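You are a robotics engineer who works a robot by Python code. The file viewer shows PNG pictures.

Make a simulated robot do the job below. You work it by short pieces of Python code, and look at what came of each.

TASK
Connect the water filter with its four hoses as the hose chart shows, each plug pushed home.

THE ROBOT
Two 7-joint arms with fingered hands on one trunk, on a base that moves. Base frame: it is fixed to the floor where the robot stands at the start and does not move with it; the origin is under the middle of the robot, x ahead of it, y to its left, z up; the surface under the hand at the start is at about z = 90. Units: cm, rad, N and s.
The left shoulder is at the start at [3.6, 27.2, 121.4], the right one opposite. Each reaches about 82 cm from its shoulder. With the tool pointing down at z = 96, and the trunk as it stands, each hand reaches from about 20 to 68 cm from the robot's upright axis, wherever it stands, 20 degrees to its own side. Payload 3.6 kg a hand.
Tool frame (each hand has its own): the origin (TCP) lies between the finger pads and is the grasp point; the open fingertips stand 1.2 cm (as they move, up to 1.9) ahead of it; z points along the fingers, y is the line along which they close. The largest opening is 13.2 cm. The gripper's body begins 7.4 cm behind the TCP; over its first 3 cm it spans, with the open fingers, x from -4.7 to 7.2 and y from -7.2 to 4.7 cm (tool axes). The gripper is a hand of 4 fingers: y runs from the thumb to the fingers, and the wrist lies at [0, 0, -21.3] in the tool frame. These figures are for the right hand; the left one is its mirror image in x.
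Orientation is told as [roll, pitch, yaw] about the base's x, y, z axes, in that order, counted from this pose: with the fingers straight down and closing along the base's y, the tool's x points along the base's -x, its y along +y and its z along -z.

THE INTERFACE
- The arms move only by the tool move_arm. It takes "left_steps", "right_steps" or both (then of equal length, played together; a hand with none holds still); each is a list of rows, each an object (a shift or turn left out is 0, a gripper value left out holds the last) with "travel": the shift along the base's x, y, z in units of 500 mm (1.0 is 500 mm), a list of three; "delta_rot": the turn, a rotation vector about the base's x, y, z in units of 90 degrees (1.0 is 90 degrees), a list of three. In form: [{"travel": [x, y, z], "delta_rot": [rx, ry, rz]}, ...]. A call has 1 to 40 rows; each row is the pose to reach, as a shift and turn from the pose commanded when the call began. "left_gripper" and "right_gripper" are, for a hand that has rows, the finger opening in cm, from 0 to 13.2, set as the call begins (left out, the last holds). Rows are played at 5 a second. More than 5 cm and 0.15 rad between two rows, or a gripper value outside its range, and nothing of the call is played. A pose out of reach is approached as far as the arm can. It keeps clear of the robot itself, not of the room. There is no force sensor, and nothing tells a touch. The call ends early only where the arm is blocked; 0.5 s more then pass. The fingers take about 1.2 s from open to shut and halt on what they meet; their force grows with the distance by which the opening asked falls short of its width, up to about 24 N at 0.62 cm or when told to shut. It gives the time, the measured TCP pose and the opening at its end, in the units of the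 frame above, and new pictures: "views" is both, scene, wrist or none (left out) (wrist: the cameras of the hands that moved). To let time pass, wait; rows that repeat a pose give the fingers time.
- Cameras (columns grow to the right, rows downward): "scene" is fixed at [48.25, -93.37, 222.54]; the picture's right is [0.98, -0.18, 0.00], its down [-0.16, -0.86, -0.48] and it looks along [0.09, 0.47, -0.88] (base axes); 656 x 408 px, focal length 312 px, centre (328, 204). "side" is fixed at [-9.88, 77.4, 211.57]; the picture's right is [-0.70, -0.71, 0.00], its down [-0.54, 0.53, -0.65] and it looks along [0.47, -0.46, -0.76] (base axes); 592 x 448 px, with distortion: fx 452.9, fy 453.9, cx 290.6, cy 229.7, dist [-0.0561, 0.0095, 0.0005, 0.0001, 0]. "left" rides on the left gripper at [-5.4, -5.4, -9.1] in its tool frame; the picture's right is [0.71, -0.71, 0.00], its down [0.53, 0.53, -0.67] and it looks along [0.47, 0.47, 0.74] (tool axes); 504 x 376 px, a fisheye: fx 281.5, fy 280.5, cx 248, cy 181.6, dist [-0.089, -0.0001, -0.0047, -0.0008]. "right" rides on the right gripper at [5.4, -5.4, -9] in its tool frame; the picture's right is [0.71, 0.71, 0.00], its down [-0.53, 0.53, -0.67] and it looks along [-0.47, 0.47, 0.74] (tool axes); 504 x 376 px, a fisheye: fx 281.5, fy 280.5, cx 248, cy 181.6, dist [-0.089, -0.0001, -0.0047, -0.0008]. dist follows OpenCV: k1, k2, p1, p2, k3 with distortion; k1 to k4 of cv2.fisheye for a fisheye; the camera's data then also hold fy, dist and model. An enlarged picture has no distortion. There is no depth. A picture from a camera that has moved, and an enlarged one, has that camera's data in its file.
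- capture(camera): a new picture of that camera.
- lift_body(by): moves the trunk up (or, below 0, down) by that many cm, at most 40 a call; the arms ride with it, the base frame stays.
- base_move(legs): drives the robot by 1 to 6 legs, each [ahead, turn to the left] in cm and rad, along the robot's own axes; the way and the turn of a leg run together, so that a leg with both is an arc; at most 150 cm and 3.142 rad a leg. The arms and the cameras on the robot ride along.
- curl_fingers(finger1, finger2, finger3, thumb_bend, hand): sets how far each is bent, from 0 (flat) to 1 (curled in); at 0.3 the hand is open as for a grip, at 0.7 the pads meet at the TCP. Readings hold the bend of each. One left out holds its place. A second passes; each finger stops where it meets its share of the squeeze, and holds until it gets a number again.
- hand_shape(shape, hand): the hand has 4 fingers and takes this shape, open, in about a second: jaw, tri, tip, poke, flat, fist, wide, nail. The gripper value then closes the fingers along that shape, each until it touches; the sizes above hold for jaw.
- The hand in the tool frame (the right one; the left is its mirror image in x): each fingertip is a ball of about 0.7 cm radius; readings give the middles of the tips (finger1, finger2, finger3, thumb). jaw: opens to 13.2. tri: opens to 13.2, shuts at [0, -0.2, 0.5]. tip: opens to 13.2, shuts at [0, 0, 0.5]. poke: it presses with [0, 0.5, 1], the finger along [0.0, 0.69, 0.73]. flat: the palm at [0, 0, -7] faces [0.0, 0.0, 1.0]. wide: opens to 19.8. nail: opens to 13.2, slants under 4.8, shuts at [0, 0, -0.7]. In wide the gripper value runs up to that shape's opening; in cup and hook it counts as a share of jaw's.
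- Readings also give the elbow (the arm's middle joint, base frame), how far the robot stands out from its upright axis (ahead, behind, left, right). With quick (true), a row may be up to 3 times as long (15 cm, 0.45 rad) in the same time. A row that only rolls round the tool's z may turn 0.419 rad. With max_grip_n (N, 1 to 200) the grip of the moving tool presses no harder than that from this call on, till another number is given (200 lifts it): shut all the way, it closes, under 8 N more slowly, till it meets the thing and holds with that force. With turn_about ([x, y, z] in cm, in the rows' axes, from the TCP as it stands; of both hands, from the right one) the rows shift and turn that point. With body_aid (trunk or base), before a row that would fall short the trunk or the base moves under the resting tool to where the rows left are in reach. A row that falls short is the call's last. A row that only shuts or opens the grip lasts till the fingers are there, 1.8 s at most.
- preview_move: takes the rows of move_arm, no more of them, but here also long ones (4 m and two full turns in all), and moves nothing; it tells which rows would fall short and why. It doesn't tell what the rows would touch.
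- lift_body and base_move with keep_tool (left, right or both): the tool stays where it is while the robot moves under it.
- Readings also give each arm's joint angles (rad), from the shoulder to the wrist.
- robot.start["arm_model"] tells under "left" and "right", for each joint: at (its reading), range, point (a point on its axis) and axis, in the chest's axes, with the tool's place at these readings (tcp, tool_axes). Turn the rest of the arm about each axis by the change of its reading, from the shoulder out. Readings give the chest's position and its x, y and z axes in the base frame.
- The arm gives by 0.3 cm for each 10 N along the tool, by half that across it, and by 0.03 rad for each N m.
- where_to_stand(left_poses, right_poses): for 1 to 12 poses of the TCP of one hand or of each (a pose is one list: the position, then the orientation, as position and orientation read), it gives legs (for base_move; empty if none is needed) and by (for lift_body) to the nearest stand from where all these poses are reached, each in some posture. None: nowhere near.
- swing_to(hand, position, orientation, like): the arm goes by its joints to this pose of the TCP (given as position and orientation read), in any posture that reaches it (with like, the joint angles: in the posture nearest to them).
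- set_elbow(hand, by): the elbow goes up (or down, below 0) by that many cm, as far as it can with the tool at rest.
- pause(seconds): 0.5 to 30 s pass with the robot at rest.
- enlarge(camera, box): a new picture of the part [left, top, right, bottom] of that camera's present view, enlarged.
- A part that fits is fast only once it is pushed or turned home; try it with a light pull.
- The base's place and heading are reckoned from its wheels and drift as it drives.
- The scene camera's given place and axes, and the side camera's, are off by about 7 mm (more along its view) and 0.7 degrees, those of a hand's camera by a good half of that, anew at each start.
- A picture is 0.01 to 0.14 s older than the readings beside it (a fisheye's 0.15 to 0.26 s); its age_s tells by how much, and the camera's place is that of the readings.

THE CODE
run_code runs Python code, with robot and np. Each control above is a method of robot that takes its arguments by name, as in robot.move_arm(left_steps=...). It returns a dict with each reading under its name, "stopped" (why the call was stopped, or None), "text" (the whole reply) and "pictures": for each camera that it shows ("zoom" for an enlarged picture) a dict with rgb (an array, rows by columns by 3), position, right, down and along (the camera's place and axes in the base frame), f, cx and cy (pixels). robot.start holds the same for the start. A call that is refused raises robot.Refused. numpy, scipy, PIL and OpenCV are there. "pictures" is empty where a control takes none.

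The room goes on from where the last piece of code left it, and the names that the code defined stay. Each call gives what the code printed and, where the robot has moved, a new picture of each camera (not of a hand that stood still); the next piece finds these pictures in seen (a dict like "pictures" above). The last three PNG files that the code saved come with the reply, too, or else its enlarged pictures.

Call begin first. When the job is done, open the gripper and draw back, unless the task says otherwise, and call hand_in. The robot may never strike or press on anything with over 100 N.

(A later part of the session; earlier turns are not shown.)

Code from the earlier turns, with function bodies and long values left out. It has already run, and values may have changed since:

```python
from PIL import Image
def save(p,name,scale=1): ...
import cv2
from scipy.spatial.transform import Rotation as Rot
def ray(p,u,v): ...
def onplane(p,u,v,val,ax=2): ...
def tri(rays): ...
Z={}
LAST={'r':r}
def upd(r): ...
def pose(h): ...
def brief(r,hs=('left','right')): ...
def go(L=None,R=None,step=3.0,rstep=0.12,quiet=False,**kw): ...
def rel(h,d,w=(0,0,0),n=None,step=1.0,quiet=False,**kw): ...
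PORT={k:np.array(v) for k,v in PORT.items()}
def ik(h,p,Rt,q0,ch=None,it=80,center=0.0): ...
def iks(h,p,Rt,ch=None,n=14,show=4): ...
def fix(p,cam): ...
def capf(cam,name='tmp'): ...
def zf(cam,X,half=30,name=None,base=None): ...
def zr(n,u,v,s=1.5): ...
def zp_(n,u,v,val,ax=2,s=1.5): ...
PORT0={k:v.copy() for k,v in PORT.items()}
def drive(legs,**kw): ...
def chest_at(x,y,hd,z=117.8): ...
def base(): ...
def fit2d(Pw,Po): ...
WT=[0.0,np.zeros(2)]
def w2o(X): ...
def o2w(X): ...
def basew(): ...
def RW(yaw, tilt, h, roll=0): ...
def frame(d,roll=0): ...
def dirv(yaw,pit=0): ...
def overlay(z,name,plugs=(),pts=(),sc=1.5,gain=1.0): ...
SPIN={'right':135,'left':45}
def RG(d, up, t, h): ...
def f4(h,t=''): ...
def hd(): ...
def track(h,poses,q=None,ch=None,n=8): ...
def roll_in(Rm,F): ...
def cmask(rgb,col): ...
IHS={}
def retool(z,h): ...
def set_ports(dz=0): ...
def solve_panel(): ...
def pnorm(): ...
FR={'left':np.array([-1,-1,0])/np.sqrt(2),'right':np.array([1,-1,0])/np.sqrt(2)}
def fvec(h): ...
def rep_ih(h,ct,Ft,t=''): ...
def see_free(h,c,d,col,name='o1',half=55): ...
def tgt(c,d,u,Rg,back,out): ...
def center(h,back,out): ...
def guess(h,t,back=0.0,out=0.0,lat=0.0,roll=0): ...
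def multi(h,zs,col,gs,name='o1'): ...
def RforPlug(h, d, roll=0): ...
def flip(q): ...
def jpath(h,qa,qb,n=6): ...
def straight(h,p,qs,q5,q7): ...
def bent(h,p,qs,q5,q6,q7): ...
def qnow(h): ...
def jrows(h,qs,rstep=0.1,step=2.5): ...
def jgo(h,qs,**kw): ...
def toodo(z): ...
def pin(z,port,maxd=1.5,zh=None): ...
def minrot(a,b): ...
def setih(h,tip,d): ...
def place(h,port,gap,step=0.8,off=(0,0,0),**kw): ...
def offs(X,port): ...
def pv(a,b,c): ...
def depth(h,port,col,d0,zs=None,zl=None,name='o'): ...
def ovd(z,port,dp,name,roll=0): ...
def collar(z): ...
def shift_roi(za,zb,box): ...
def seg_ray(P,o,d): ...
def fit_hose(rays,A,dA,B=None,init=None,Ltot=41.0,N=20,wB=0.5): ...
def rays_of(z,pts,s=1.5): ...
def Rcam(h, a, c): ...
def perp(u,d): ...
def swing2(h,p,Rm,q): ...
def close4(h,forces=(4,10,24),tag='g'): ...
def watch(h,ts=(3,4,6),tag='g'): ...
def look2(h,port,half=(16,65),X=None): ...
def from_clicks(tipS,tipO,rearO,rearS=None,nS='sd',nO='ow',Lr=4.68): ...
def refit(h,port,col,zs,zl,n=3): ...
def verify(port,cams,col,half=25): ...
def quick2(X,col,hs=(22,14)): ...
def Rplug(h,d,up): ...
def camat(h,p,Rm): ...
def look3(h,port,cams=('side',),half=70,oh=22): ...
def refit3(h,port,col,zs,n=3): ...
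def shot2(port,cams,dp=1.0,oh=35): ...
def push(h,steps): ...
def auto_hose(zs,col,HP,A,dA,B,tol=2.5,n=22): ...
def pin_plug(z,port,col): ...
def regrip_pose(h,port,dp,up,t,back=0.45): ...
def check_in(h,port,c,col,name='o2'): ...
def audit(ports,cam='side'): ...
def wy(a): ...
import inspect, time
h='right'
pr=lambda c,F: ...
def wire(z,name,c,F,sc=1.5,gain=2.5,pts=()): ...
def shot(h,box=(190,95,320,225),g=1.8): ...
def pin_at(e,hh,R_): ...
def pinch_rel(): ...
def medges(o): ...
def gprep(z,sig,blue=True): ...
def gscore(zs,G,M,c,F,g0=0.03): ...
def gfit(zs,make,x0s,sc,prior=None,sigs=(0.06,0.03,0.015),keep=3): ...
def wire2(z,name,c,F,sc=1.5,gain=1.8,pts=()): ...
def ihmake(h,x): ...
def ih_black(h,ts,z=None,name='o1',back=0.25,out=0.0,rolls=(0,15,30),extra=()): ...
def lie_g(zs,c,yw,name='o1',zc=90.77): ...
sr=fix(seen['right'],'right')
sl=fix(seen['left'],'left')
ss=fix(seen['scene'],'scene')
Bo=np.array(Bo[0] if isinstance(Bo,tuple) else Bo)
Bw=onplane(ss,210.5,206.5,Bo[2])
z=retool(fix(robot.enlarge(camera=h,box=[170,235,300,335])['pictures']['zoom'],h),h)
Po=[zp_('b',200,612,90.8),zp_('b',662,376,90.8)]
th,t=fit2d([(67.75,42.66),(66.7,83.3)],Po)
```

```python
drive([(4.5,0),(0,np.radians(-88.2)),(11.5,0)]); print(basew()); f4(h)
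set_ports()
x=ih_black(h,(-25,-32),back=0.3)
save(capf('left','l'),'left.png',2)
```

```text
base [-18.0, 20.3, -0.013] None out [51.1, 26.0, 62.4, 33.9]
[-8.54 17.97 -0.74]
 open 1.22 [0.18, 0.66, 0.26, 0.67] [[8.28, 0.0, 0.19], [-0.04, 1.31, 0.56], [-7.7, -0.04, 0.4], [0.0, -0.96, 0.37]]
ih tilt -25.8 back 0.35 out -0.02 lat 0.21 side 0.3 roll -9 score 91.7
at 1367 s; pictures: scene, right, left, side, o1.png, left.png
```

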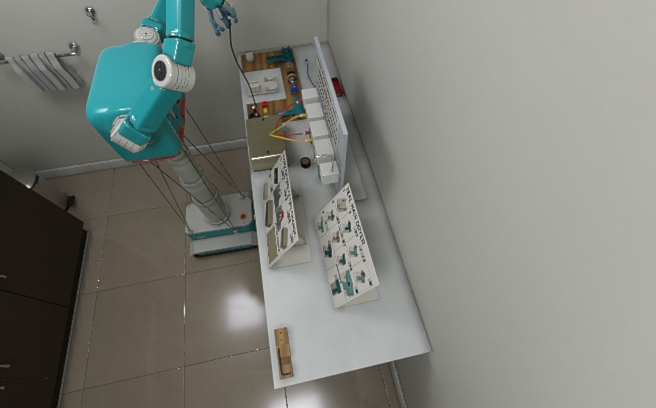

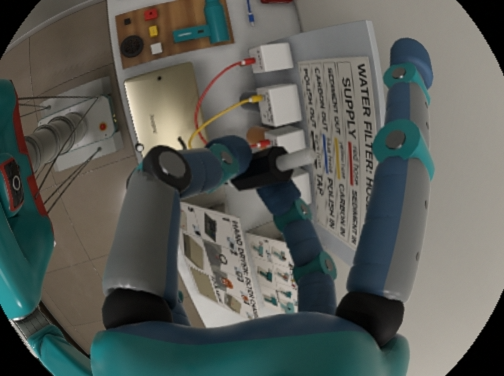

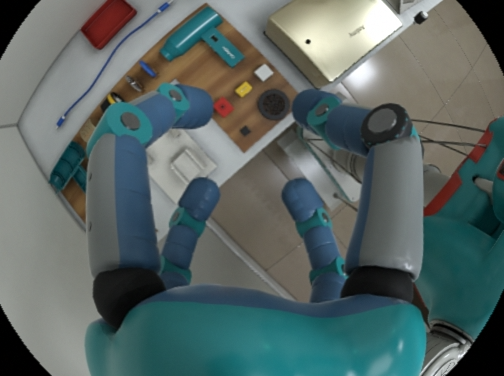

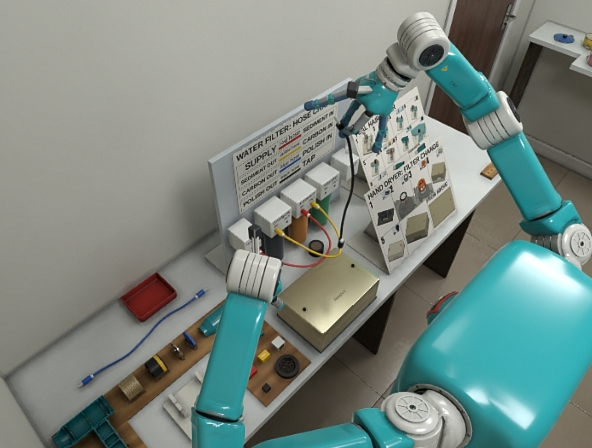

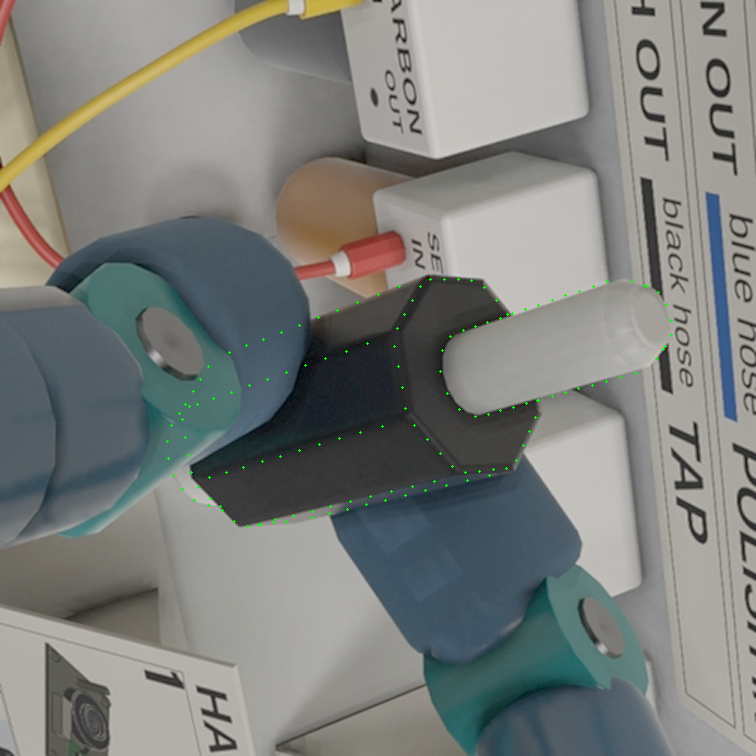

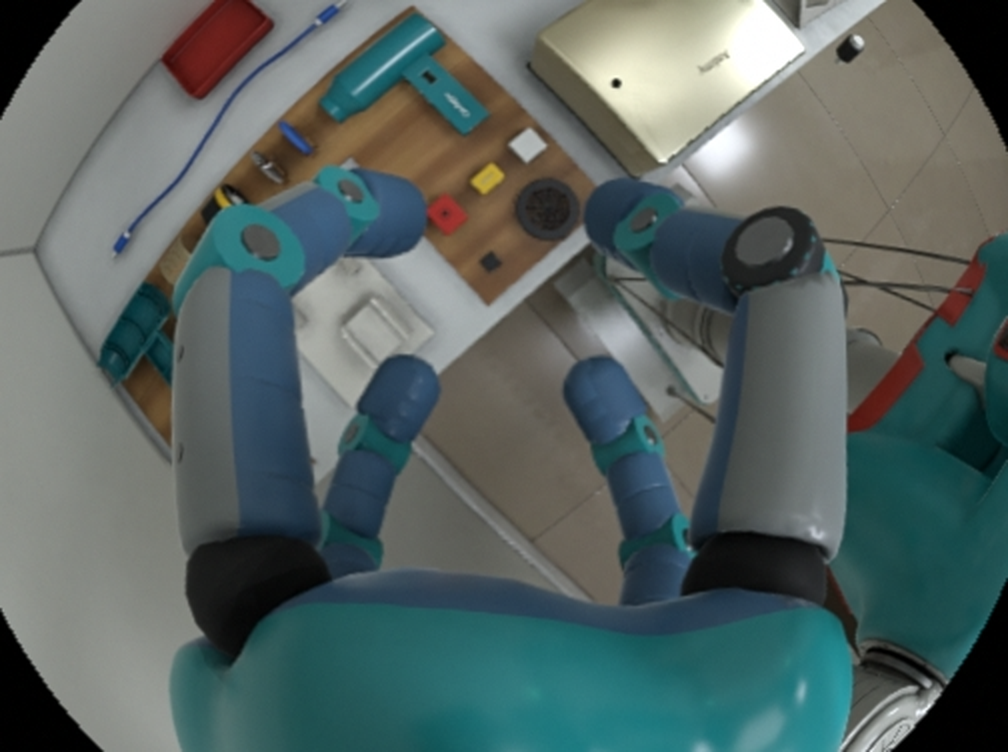

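```python
sr=retool(fix(seen['right'],'right'),h)
Po=[onplane(sr,247.5,61.5,109.96),onplane(sr,255.5,97.5,109.96),zp_('ih_right',373,256,109.96)]
n0=dirv(1.5); Pw=[PORT0[k]-1.29*n0 for k in ('SU','CI','SI')]
print(Po); th,t=fit2d(Pw,Po); d_=np.mean(Po,0)-w2o(np.mean(Pw,0)); print(d_); WT[1]=WT[1]+d_[:2]; set_ports(); print(basew())
b=base()
for y in (0,-5,-10):
    ch=chest_at(b[0],b[1]+y,hd(),126.6); print('dy',y)
    Rt=RW(wy(1.5),30,h,-10); ik_=ik(h,PORT['TA']-1.6*pnorm()-0.5*Rt[:,2],Rt,[1.54,1.09,-1.58,1.39,-1.68,0.94,-0.86],ch,center=0.2); print(ik_[:3],ik_[3][[3,5]].round())
    Rt=RG(pnorm(),[0,1,0.25],60,'left'); iks('left',PORT['PO']-1.7*pnorm()-0.5*Rt[:,2],Rt,ch)
```

```text
[array([ 48.19,  27.67, 109.96]), array([ 48.62,  18.7 , 109.96]), array([ 48.88,   7.49, 109.96])]
yaw 0.4178535158153698 shift at centre [-8.26  0.59] res [0.23 0.14 0.11]
[ 1.21 -1.74  0.  ]
[-9.74 19.71 -0.74]
dy 0
(array([ 1.52,  1.  , -1.54,  1.21, -1.77,  1.03, -1.02]), np.float64(4.714637617836902e-14), np.float64(0.9608742976371787)) [[ 12. -25. 133.]
 [ 38. -15. 129.]]
   left none
dy -5
(array([ 1.56,  0.93, -1.57,  1.24, -1.8 ,  1.06, -0.9 ]), np.float64(4.115569832499762e-14), np.float64(0.929470826761587)) [[ 13. -28. 133.]
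 [ 38. -15. 129.]]
   left none
dy -10
(array([ 1.6 ,  0.83, -1.59,  1.24, -1.81,  1.09, -0.8 ]), np.float64(3.6074260801763326e-14), np.float64(0.9001536617792771)) [[ 14. -30. 133.]
 [ 38. -15. 129.]]
   left [ 1.36 -0.11 -1.3   0.69 -0.33 -0.58 -0.83] margin 0.27 elbow [ 14.  25. 119.] wrist [ 30.   2. 113.]
at 1367 s; pictures: none, as the robot has not moved
```

```python
p,Rm=pose(h)
z=toodo(zf('side',o2w(p-9*Rm[:,2]),62)); Z['hs']=z
overlay(z,'o1',pts=[p-k*Rm[:,2] for k in (0,7.4,10,13,16,21.3)],gain=1.2)
print('px/cm',z['f']/((p-10*Rm[:,2]-z['position'])@z['along'])*1.5)
z=toodo(zf('side',(48,-8,110),55)); Z['sg']=z
overlay(z,'o2',pts=[w2o((45.4,-7,116.6)),w2o((33,-7,90)),PORT['PO'],PORT['TA']],gain=1.2)
z=toodo(zf('scene',(50,-8,112),36)); Z['sg2']=z
overlay(z,'o3',pts=[w2o((45.4,-7,116.6)),w2o((33,-7,90)),PORT['PO'],PORT['TA']],gain=1.2)
```

```text
px/cm 30.046776952570912
at 1372 s; pictures: o1.png, o2.png, o3.png
```

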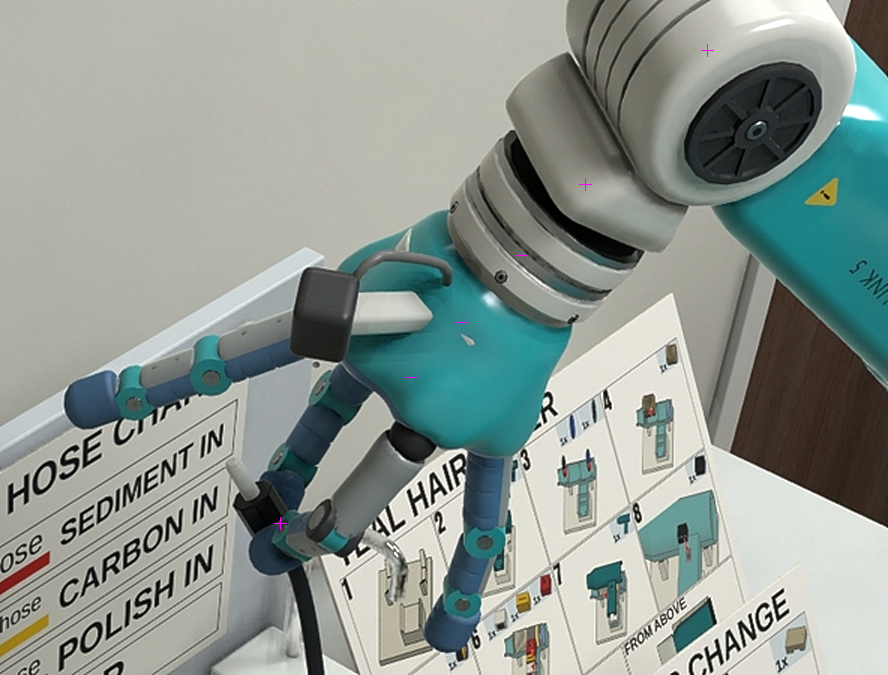

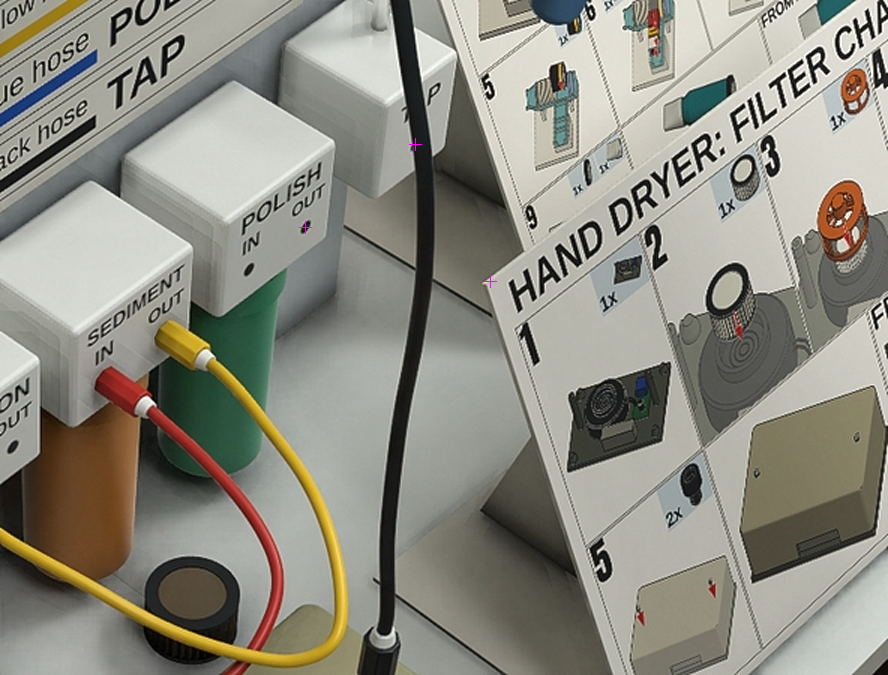

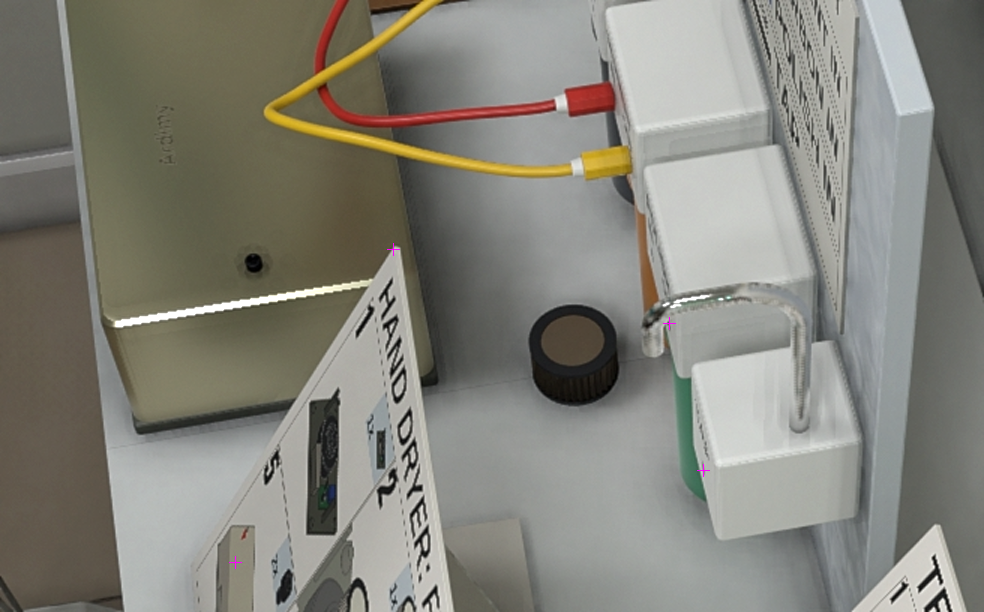

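```python
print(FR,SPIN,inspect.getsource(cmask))
def setspin(h,s):
    SPIN[h]=s; Rg=RG([1,0,0],[0,0,1],0,h); FR[h]=Rg.T@np.array([1.,0,0]); print(h,s,FR[h].round(2))
SPIN0=dict(SPIN); FR0={k:v.copy() for k,v in FR.items()}
for ds in (90,-90):
    setspin('left',SPIN0['left']+ds); Rg=RG([1,0,0],[0,1,0],62,'left'); print(ds,'cam',(Rg@[-5.4,-5.4,-9]).round(1))
zs_=toodo(zf('side',(31,17,119),30)); zc_=toodo(zf('scene',(31,17,119),22)); Z['sd'],Z['sc']=zs_,zc_
save(zs_,'o1.png',1.5); save(zc_,'o2.png',1.5)
```

```text
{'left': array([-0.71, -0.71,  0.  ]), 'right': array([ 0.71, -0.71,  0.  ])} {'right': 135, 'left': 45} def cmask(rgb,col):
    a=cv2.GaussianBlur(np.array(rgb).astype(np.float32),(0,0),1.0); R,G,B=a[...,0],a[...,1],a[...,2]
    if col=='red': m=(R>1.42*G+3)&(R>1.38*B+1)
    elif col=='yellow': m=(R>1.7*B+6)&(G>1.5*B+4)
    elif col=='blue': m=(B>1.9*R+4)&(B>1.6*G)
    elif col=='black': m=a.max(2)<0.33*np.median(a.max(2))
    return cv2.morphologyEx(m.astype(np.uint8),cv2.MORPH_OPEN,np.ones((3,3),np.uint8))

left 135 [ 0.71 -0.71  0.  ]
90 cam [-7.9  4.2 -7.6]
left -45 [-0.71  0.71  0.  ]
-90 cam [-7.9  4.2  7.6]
at 1372 s; pictures: o1.png, o2.png
```

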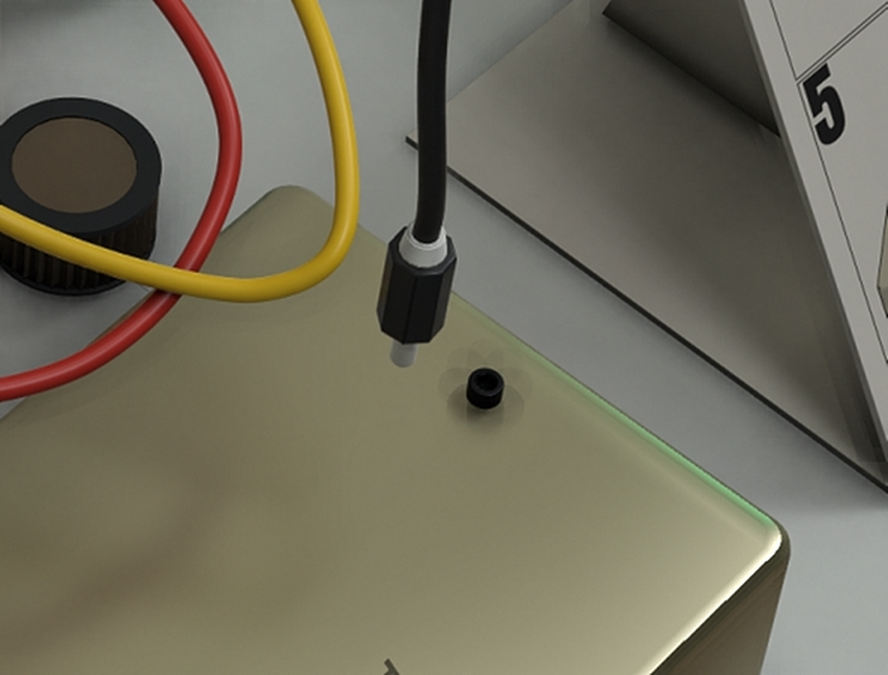

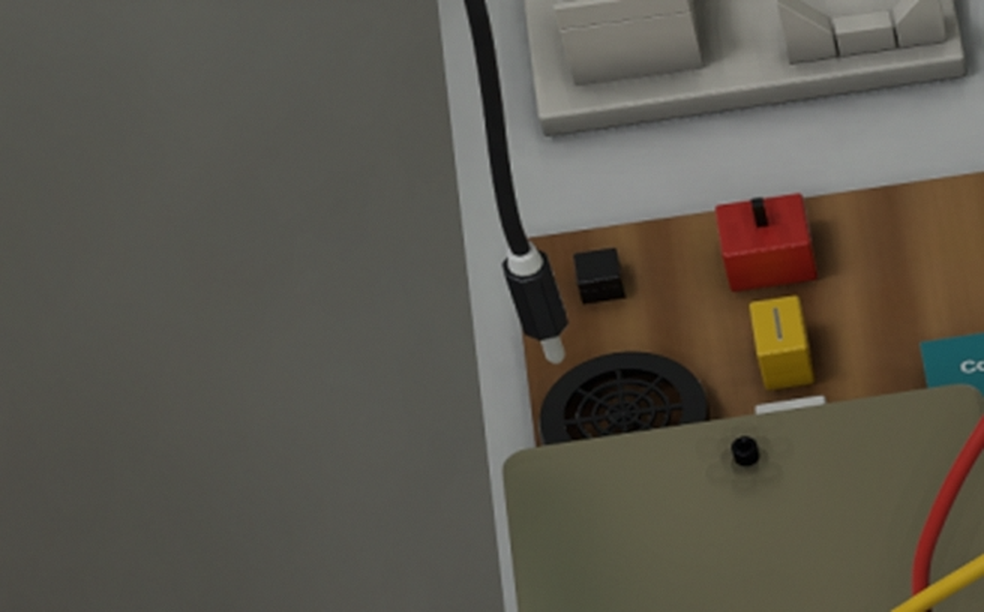

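```python
A_=tri([zr('sd',428,240),zr('sc',521,254)]); B_=tri([zr('sd',402,362),zr('sc',555,358)]); print(A_,B_)
dH=B_[0]-A_[0]; print(np.linalg.norm(dH)); dH/=np.linalg.norm(dH); cH=A_[0]+1.9*dH; print(cH,dH)
L='left'
uH=perp(dirv(135),dH); Rg=RG(dH,uH,48,L)
q=track(L,[(tgt(cH,dH,uH,Rg,0.35,8),Rg),(tgt(cH,dH,uH,Rg,0.35,0),Rg)])
iks(L,tgt(cH,dH,uH,Rg,0.35,0),Rg)
for bw in ((-3,6),(-6,2),(0,2)):
    bo=w2o(bw); ch=chest_at(bo[0],bo[1],0,126.6); print(bw)
    Rt=RG(pnorm(),[0,1,0.15],64,L); iks(L,PORT['PO']-1.7*pnorm()-0.5*Rt[:,2],Rt,ch)
```

```text
(array([ 23.8 ,  17.31, 121.46]), [0.024788134713048623, 0.02478813471304714]) (array([ 23.91,  17.42, 116.83]), [0.054058169262641204, 0.05405816926264407])
4.632253683930559
[ 23.84  17.36 119.56] [ 0.02  0.02 -1.  ]
left [ 17.9  23.2 120.3] [ 1.3   0.76 -1.12  2.44 -2.27  1.4   1.93] err 0.0 margin 0.03 elbow [ 15.  61. 133.] wrist [  7.  33. 136.]
left [ 23.6  17.6 120.3] [ 1.46  0.64 -1.25  2.14 -2.23  1.22  1.89] err 0.0 margin 0.09 elbow [ 16.  56. 136.] wrist [ 13.  27. 136.]
   left [ 1.46  0.64 -1.25  2.14  0.91 -1.22 -1.25] margin 0.36 elbow [ 16.  56. 136.] wrist [ 13.  27. 136.]
   left [ 2.5   0.37 -2.33  2.12 -2.84  0.35 -2.96] margin 0.01 elbow [  6.  41. 161.] wrist [ 13.  27. 136.]
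(-3, 6)
   left [ 1.41  0.1  -1.57  1.24 -0.25 -1.03 -2.16] margin 0.48 elbow [ 23.  27. 121.] wrist [ 29.   0. 111.]
   left [ 0.93 -0.07 -0.92  1.23  2.55  0.79  0.34] margin 0.29 elbow [ 16.  26. 109.] wrist [ 29.   0. 111.]
(-6, 2)
   left [ 1.38  0.2  -1.56  1.26 -0.29 -0.95 -2.14] margin 0.58 elbow [ 20.  26. 121.] wrist [ 29.   0. 111.]
   left [ 0.93  0.03 -0.89  1.25  2.61  0.72  0.32] margin 0.23 elbow [ 14.  25. 109.] wrist [ 29.   0. 111.]
(0, 2)
   left [ 1.37  0.24 -1.58  1.52 -0.28 -1.16 -2.18] margin 0.62 elbow [ 26.  28. 121.] wrist [ 29.   0. 111.]
   left [ 0.81  0.05 -0.94  1.51  2.6   0.88  0.24] margin 0.25 elbow [ 18.  27. 106.] wrist [ 29.   0. 111.]
at 1372 s; pictures: none, as the robot has not moved
```

```python
pS=np.array([26,42,130.]); qS=ik(L,pS,Rg,[1.46,0.64,-1.25,2.14,0.91,-1.22,-1.25],center=0.1); print(qS[:3]); qS=qS[0]
jpath(L,qnow(L),qS,6)
track(L,[(tgt(cH,dH,uH,Rg,0.35,7)+[2,3,2],Rg),(tgt(cH,dH,uH,Rg,0.35,0),Rg)],q=qS)
```

```text
(array([ 1.33,  1.51, -0.97,  2.25,  1.62, -0.96, -2.  ]), np.float64(3.628087173053171e-14), np.float64(0.2481957166184321))
    [ 21.7  48.3 140.1] z [ 0.38 -0.33 -0.86] cam [ 0.65 -0.56  0.5 ] wrist [ 14.  55. 159.] elb [ -1.  75. 143.]
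    [ 16.4  37.8 143.4] z [ 0.1  -0.78 -0.61] cam [ 0.49 -0.5   0.72] wrist [ 14.  55. 157.] elb [ -0.  76. 143.]
    [ 14.7  32.7 151.1] z [-0.01 -0.99 -0.15] cam [ 0.55 -0.13  0.83] wrist [ 15.  54. 154.] elb [ -0.  76. 143.]
    [ 19.6  32.7 156.7] z [ 0.2  -0.96  0.21] cam [0.68 0.29 0.67] wrist [ 15.  53. 152.] elb [ -0.  76. 143.]
    [ 27.8  35.6 154. ] z [ 0.58 -0.8   0.18] cam [0.7  0.6  0.39] wrist [ 16.  53. 150.] elb [ -0.  76. 143.]
    [ 31.6  39.  143. ] z [ 0.75 -0.62 -0.24] cam [0.66 0.73 0.18] wrist [ 16.  52. 148.] elb [ -0.  76. 143.]
    [ 26.  42. 130.] z [ 0.49 -0.46 -0.74] cam [0.71 0.71 0.03] wrist [ 16.  52. 146.] elb [ -0.  76. 143.]
left [ 20.6  25.5 122.3] [ 1.41  0.92 -1.17  2.4   1.   -1.22 -1.27] err 0.0 margin 0.09 elbow [ 13.  64. 137.] wrist [ 10.  35. 138.]
left [ 23.6  17.6 120.3] [ 1.5   0.66 -1.3   2.14  0.92 -1.19 -1.22] err 0.0 margin 0.13 elbow [ 16.  56. 137.] wrist [ 13.  27. 136.]
at 1372 s; pictures: none, as the robot has not moved
```

```python
go(L=(np.array([28,62,132.]),pose(L)[1]),step=4,quiet=True); brief(LAST['r'],[L])
pS=np.array([32,56,126.]); qS=ik(L,pS,Rg,qS,center=0.1)[0]; print(qS)
jpath(L,qnow(L),qS,4)
swing2(L,pS,Rg,qS)
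track(L,[(tgt(cH,dH,uH,Rg,0.35,7)+[2,3,2],Rg),(tgt(cH,dH,uH,Rg,0.35,0),Rg)]); f4('right')
```

```text
left [ 28.11  61.97 131.65] [-22.5, -20.7, 8.2] open 5.03 q [0.89, 1.65, -0.5, 1.76, -1.19, 1.37, -1.06] elb [-6.0, 78.0, 141.0]
[ 0.87  1.59 -0.7   1.87  1.89 -0.94 -2.67]
    [ 28.1  62.1 132. ] z [ 0.38 -0.33 -0.86] cam [ 0.65 -0.57  0.5 ] wrist [ 20.  69. 150.] elb [ -6.  78. 141.]
    [ 30.3  50.  143.2] z [ 0.45 -0.86 -0.24] cam [ 0.33 -0.09  0.94] wrist [ 21.  68. 148.] elb [ -6.  78. 141.]
    [ 37.   54.1 150.7] z [ 0.75 -0.63  0.22] cam [0.23 0.55 0.8 ] wrist [ 21.  67. 146.] elb [ -5.  78. 140.]
    [ 41.5  60.4 140.6] z [ 0.94 -0.29 -0.16] cam [0.33 0.8  0.5 ] wrist [ 21.  67. 144.] elb [ -5.  78. 140.]
    [ 32.  56. 126.] z [ 0.49 -0.46 -0.74] cam [0.71 0.71 0.03] wrist [ 22.  66. 142.] elb [ -5.  78. 139.]
left [ 31.9   55.99 126.14] [-33.8, 26.6, 81.0] open 5.03 q [0.82, 1.58, -0.63, 1.87, 1.87, -0.96, -2.66] elb [-5.0, 78.0, 138.0]
left [ 20.6  25.5 122.3] [ 1.24  0.85 -1.    2.4   0.98 -1.36 -1.36] err 0.0 margin 0.09 elbow [ 13.  64. 133.] wrist [ 10.  35. 138.]
left [ 23.6  17.6 120.3] [ 1.41  0.63 -1.2   2.14  0.9  -1.27 -1.28] err 0.0 margin 0.12 elbow [ 16.  56. 135.] wrist [ 13.  27. 136.]
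 open 1.22 [0.18, 0.66, 0.26, 0.67] [[8.28, 0.0, 0.19], [-0.04, 1.31, 0.56], [-7.7, -0.04, 0.4], [0.0, -0.96, 0.37]]
at 1378 s; pictures: scene, left, side
```

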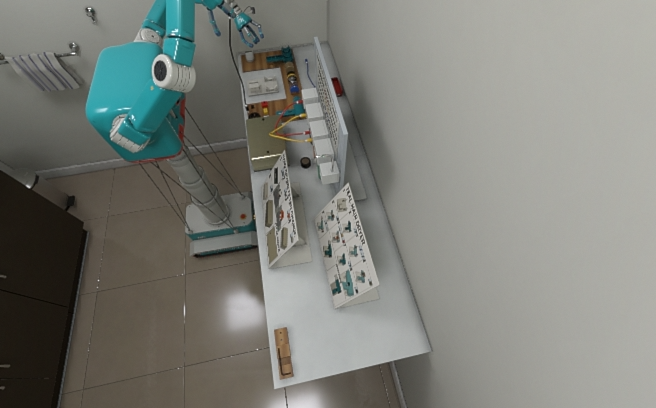

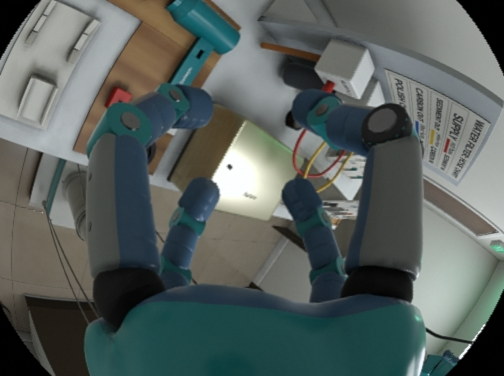

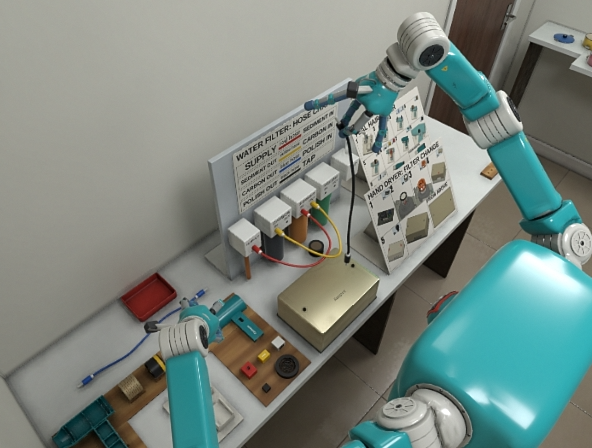

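```python
go(L=(np.array([21,29,122.5]),Rg),step=3,left_gripper=4.4)
bs=capf('side'); ims=[]
for k in range(6):
    z=zf('side',(31,15,119),30,base=bs); ims.append(cv2.resize(np.array(z['rgb']).astype(np.uint8),None,fx=.5,fy=.5)); upd(robot.pause(seconds=0.5 if k!=2 else 12))
Image.fromarray(np.vstack([np.hstack(ims[:3]),np.hstack(ims[3:])])).save('g.png'); f4('right')
```

```text
left [ 21.11  28.67 122.33] [-33.8, 27.1, 81.1] open 4.39 q [1.18, 0.97, -0.93, 2.43, 1.03, -1.31, -1.44] elb [11.0, 67.0, 133.0]
 open 1.22 [0.18, 0.66, 0.26, 0.67] [[8.28, 0.0, 0.19], [-0.04, 1.31, 0.56], [-7.7, -0.04, 0.4], [0.0, -0.96, 0.37]]
at 1395 s; pictures: scene, left, side, g.png
```

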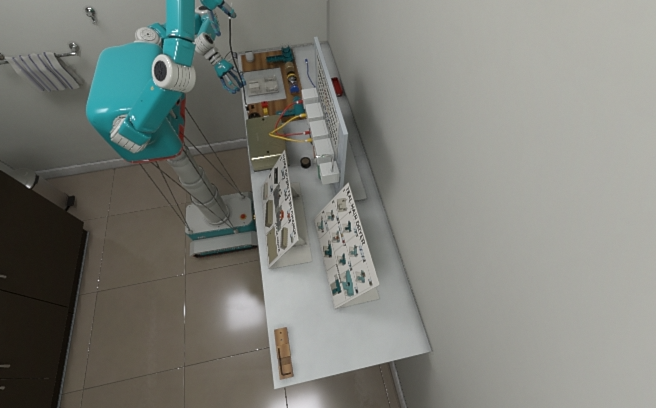

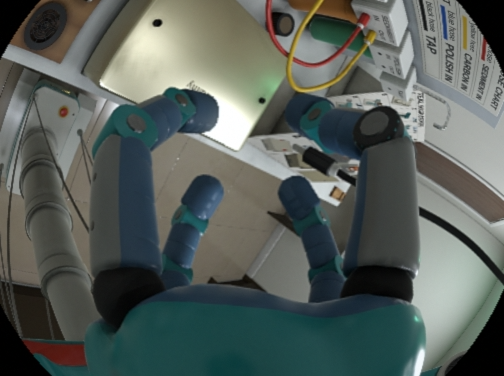

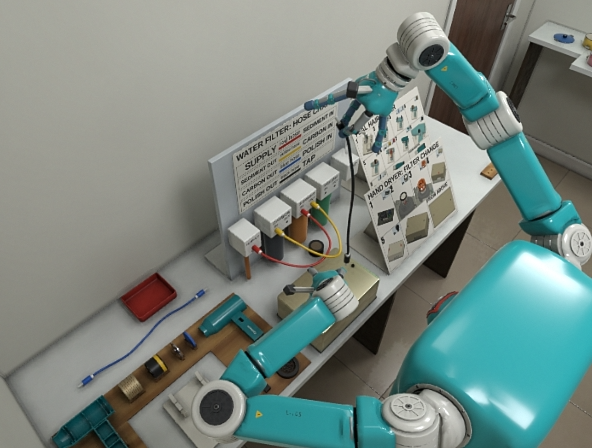

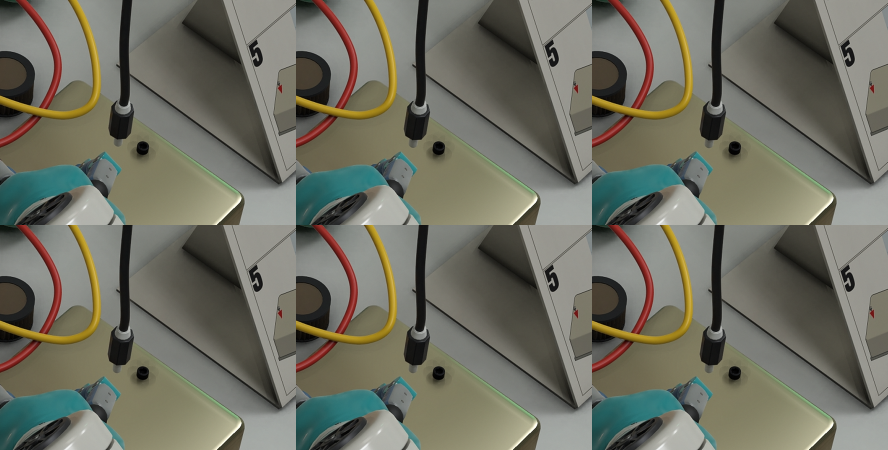

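```python
def free_g(zs,c,d,names=None,jit=0.0,n=3,rolls=(0,15,30),prior=None,sigs=(0.06,0.03,0.015)):
    F0=frame(d) if np.ndim(d)==1 else d; c=np.array(c,float)
    make=lambda x:(c+x[:3],F0@Rot.from_rotvec(np.radians([0,x[3],x[4]])).as_matrix()@Rot.from_euler('x',x[5],degrees=True).as_matrix())
    rng=np.random.default_rng(0); x0=[np.r_[0,0,0,0,0,r] for r in rolls]
    if jit: x0+=[np.r_[rng.normal(0,jit,3),0,0,rng.uniform(0,45)] for _ in range(n)]
    x,s=gfit(zs,make,x0,(.1,.1,.1,2.5,2.5,6),prior=(lambda x:prior(*make(x))) if prior else None,sigs=sigs); c2,F=make(x); print('fit',c2,F[:,0].round(3),'score %.1f'%s)
    for i,z in enumerate(zs): wire2(z,(names or ['o1','o2','o3'])[i],c2,F)
    return c2,F
zl=retool(zf(L,cH,38),L); Z['lw']=zl; zs_=toodo(zf('side',o2w(cH),14)); Z['sd']=zs_
overlay(zl,'o1',[(cH,frame(dH))],gain=1.5); overlay(zs_,'o2',[(cH,frame(dH))],gain=1.5)
```

```text
at 1395 s; pictures: o1.png, o2.png
```

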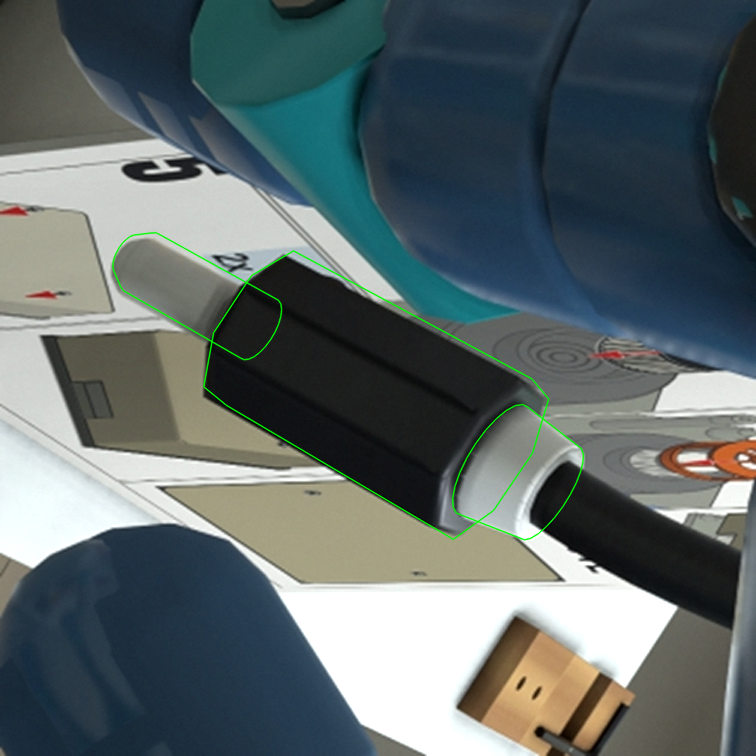

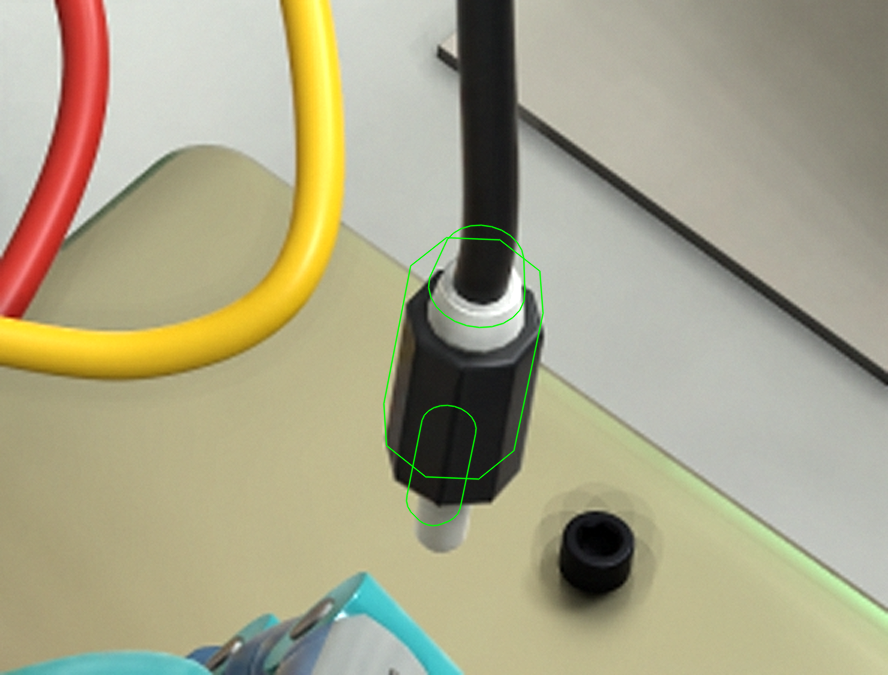

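```python
cH,FH=free_g([zl],cH,dH); dH=FH[:,0]
uH=perp(dirv(135),dH); Rg=RG(dH,uH,46,L)
go(L=(tgt(cH,dH,uH,Rg,0.35,3.5),Rg),step=1.5,quiet=True)
cH,FH=free_g([retool(zf(L,cH,50),L)],cH,FH,jit=0.15); dH=FH[:,0]
uH=perp(dirv(135),dH); Rg=RG(dH,uH,46,L)
go(L=(tgt(cH,dH,uH,Rg,0.35,0.1),Rg),step=0.7)
cH,FH=free_g([retool(zf(L,cH,60),L)],cH,FH,names=['o2'],jit=0.15); p,Rm=pose(L); IHS[L]=(Rm.T@(cH-p),Rm.T@FH); rep_ih(L,*IHS[L])
```

```text
fit [ 23.79  17.63 119.68] [ 0.02 -0.02 -1.  ] score 97.6
fit [ 23.79  17.72 119.74] [ 0.02 -0.01 -1.  ] score 85.5
left [ 23.44  18.07 120.44] [-35.6, 30.2, 80.1] open 4.39 q [1.25, 0.61, -1.06, 2.19, 0.82, -1.34, -1.35] elb [16.0, 57.0, 130.0]
fit [ 24.12  17.48 119.78] [ 0.    0.02 -1.  ] score 87.9
left  tilt 44.0 side 0.7 | back 0.30 out 0.54 lat 0.06 | roll 39 tip [-1.43  1.3   3.12]
at 1399 s; pictures: scene, left, side, o1.png, o2.png
```

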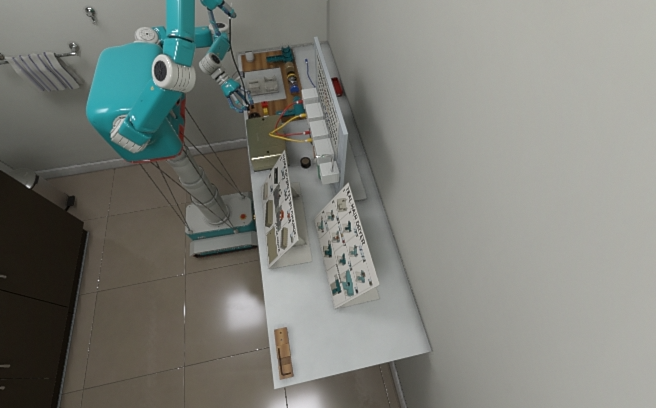

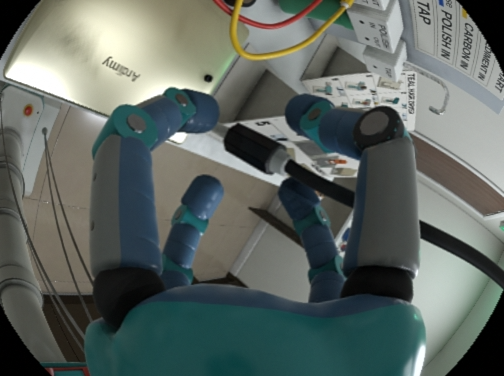

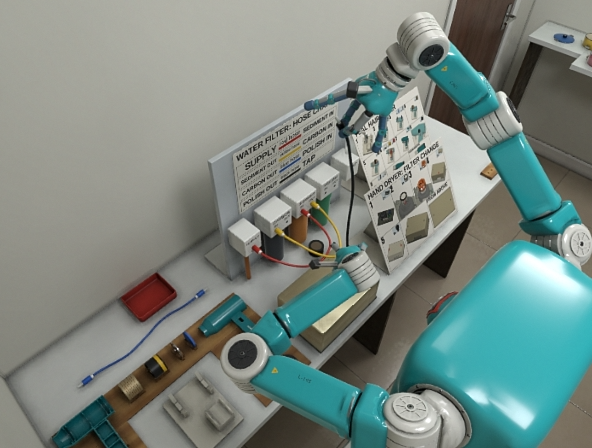

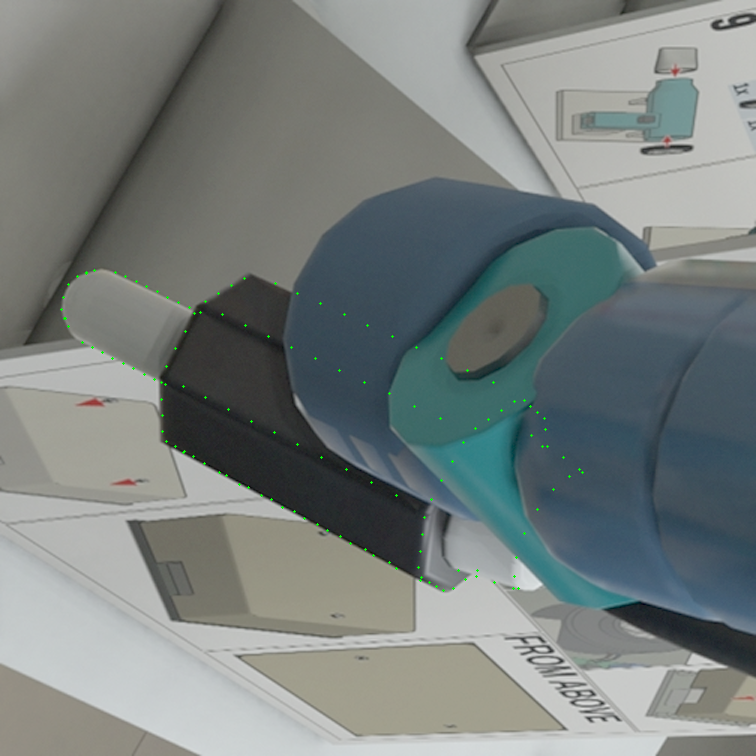

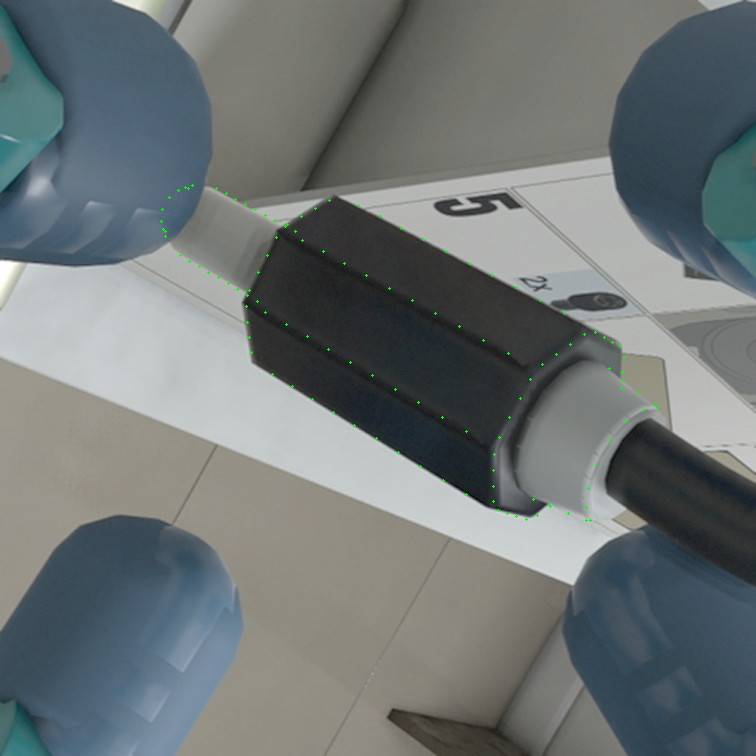

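```python
def see_g(h,name='o2',half=60,jit=0.1):
    p,Rm=pose(h); c=p+Rm@IHS[h][0]; c,F=free_g([retool(zf(h,c,half),h)],c,Rm@IHS[h][1],names=[name],jit=jit); IHS[h]=(Rm.T@(c-p),Rm.T@F); rep_ih(h,*IHS[h]); return c,F
upd(robot.pause(seconds=1.5)); see_g(L)
print(center(L,0.35,0.15)); upd(robot.pause(seconds=1.5)); see_g(L)
```

```text
fit [ 24.13  17.41 119.71] [ 0.01  0.01 -1.  ] score 88.2
left  tilt 44.4 side 0.6 | back 0.39 out 0.62 lat -0.01 | roll 39 tip [-1.37  1.34  3.25]
[ 0.33 -0.34 -0.04]
fit [ 24.19  17.43 119.8 ] [ 0.    0.03 -1.  ] score 91.4
left  tilt 43.7 side 1.1 | back 0.31 out 0.14 lat 0.04 | roll 40 tip [-1.64  1.51  2.82]
at 1403 s; pictures: scene, left, side, o2.png
```

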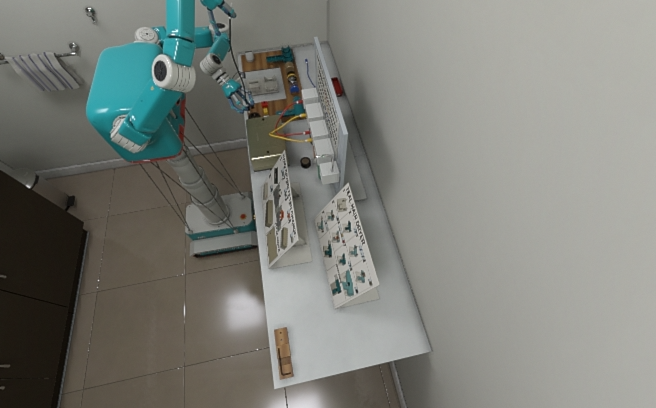

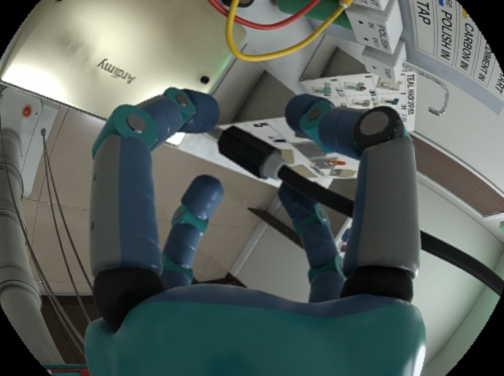

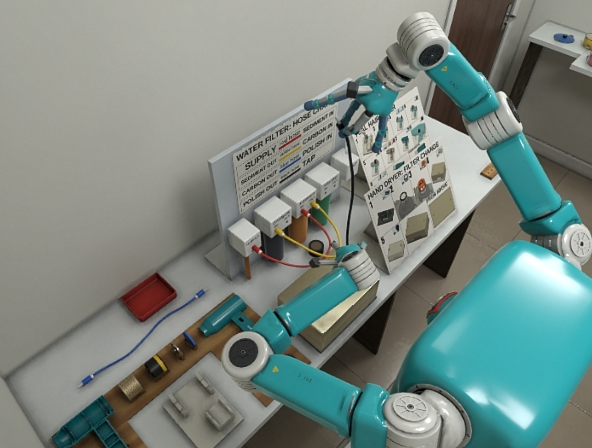

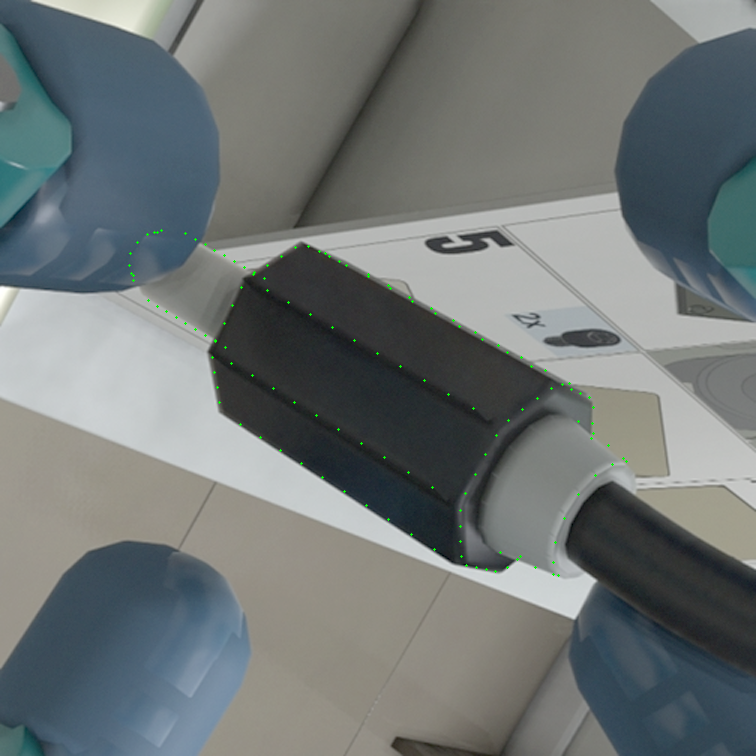

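```python
rel(L,(0,0,0),n=8,quiet=True,max_grip_n=4,left_gripper=0); f4(L,'4N')
ims=[shot(L)]
for t in (3,6):
    upd(robot.pause(seconds=t)); f4(L,'t=%.0f'%LAST['r']['clock']); ims.append(shot(L))
Image.fromarray(np.hstack(ims)).save('g.png')
xl=ih_black(L,(45,53,61),back=0.3,out=0.1,rolls=(40,))
```

```text
4N open 1.25 [0.67, 0.64, 0.65, 0.68] [[-1.23, -0.03, 0.42], [0.02, 1.68, 0.52], [1.53, 0.05, 0.52], [0.01, -1.05, 0.5]]
t=1409 open 1.29 [0.67, 0.64, 0.65, 0.67] [[-1.23, -0.03, 0.42], [0.02, 1.68, 0.52], [1.53, 0.05, 0.52], [0.04, -1.04, 0.51]]
t=1415 open 1.29 [0.67, 0.65, 0.65, 0.67] [[-1.23, -0.03, 0.42], [0.02, 1.65, 0.5], [1.47, -0.07, 0.36], [0.04, -1.04, 0.51]]
ih tilt 46.9 back 0.25 out 0.12 lat 0.02 side 2.5 roll 29 score 33.3
at 1415 s; pictures: scene, left, side, g.png, o1.png
```

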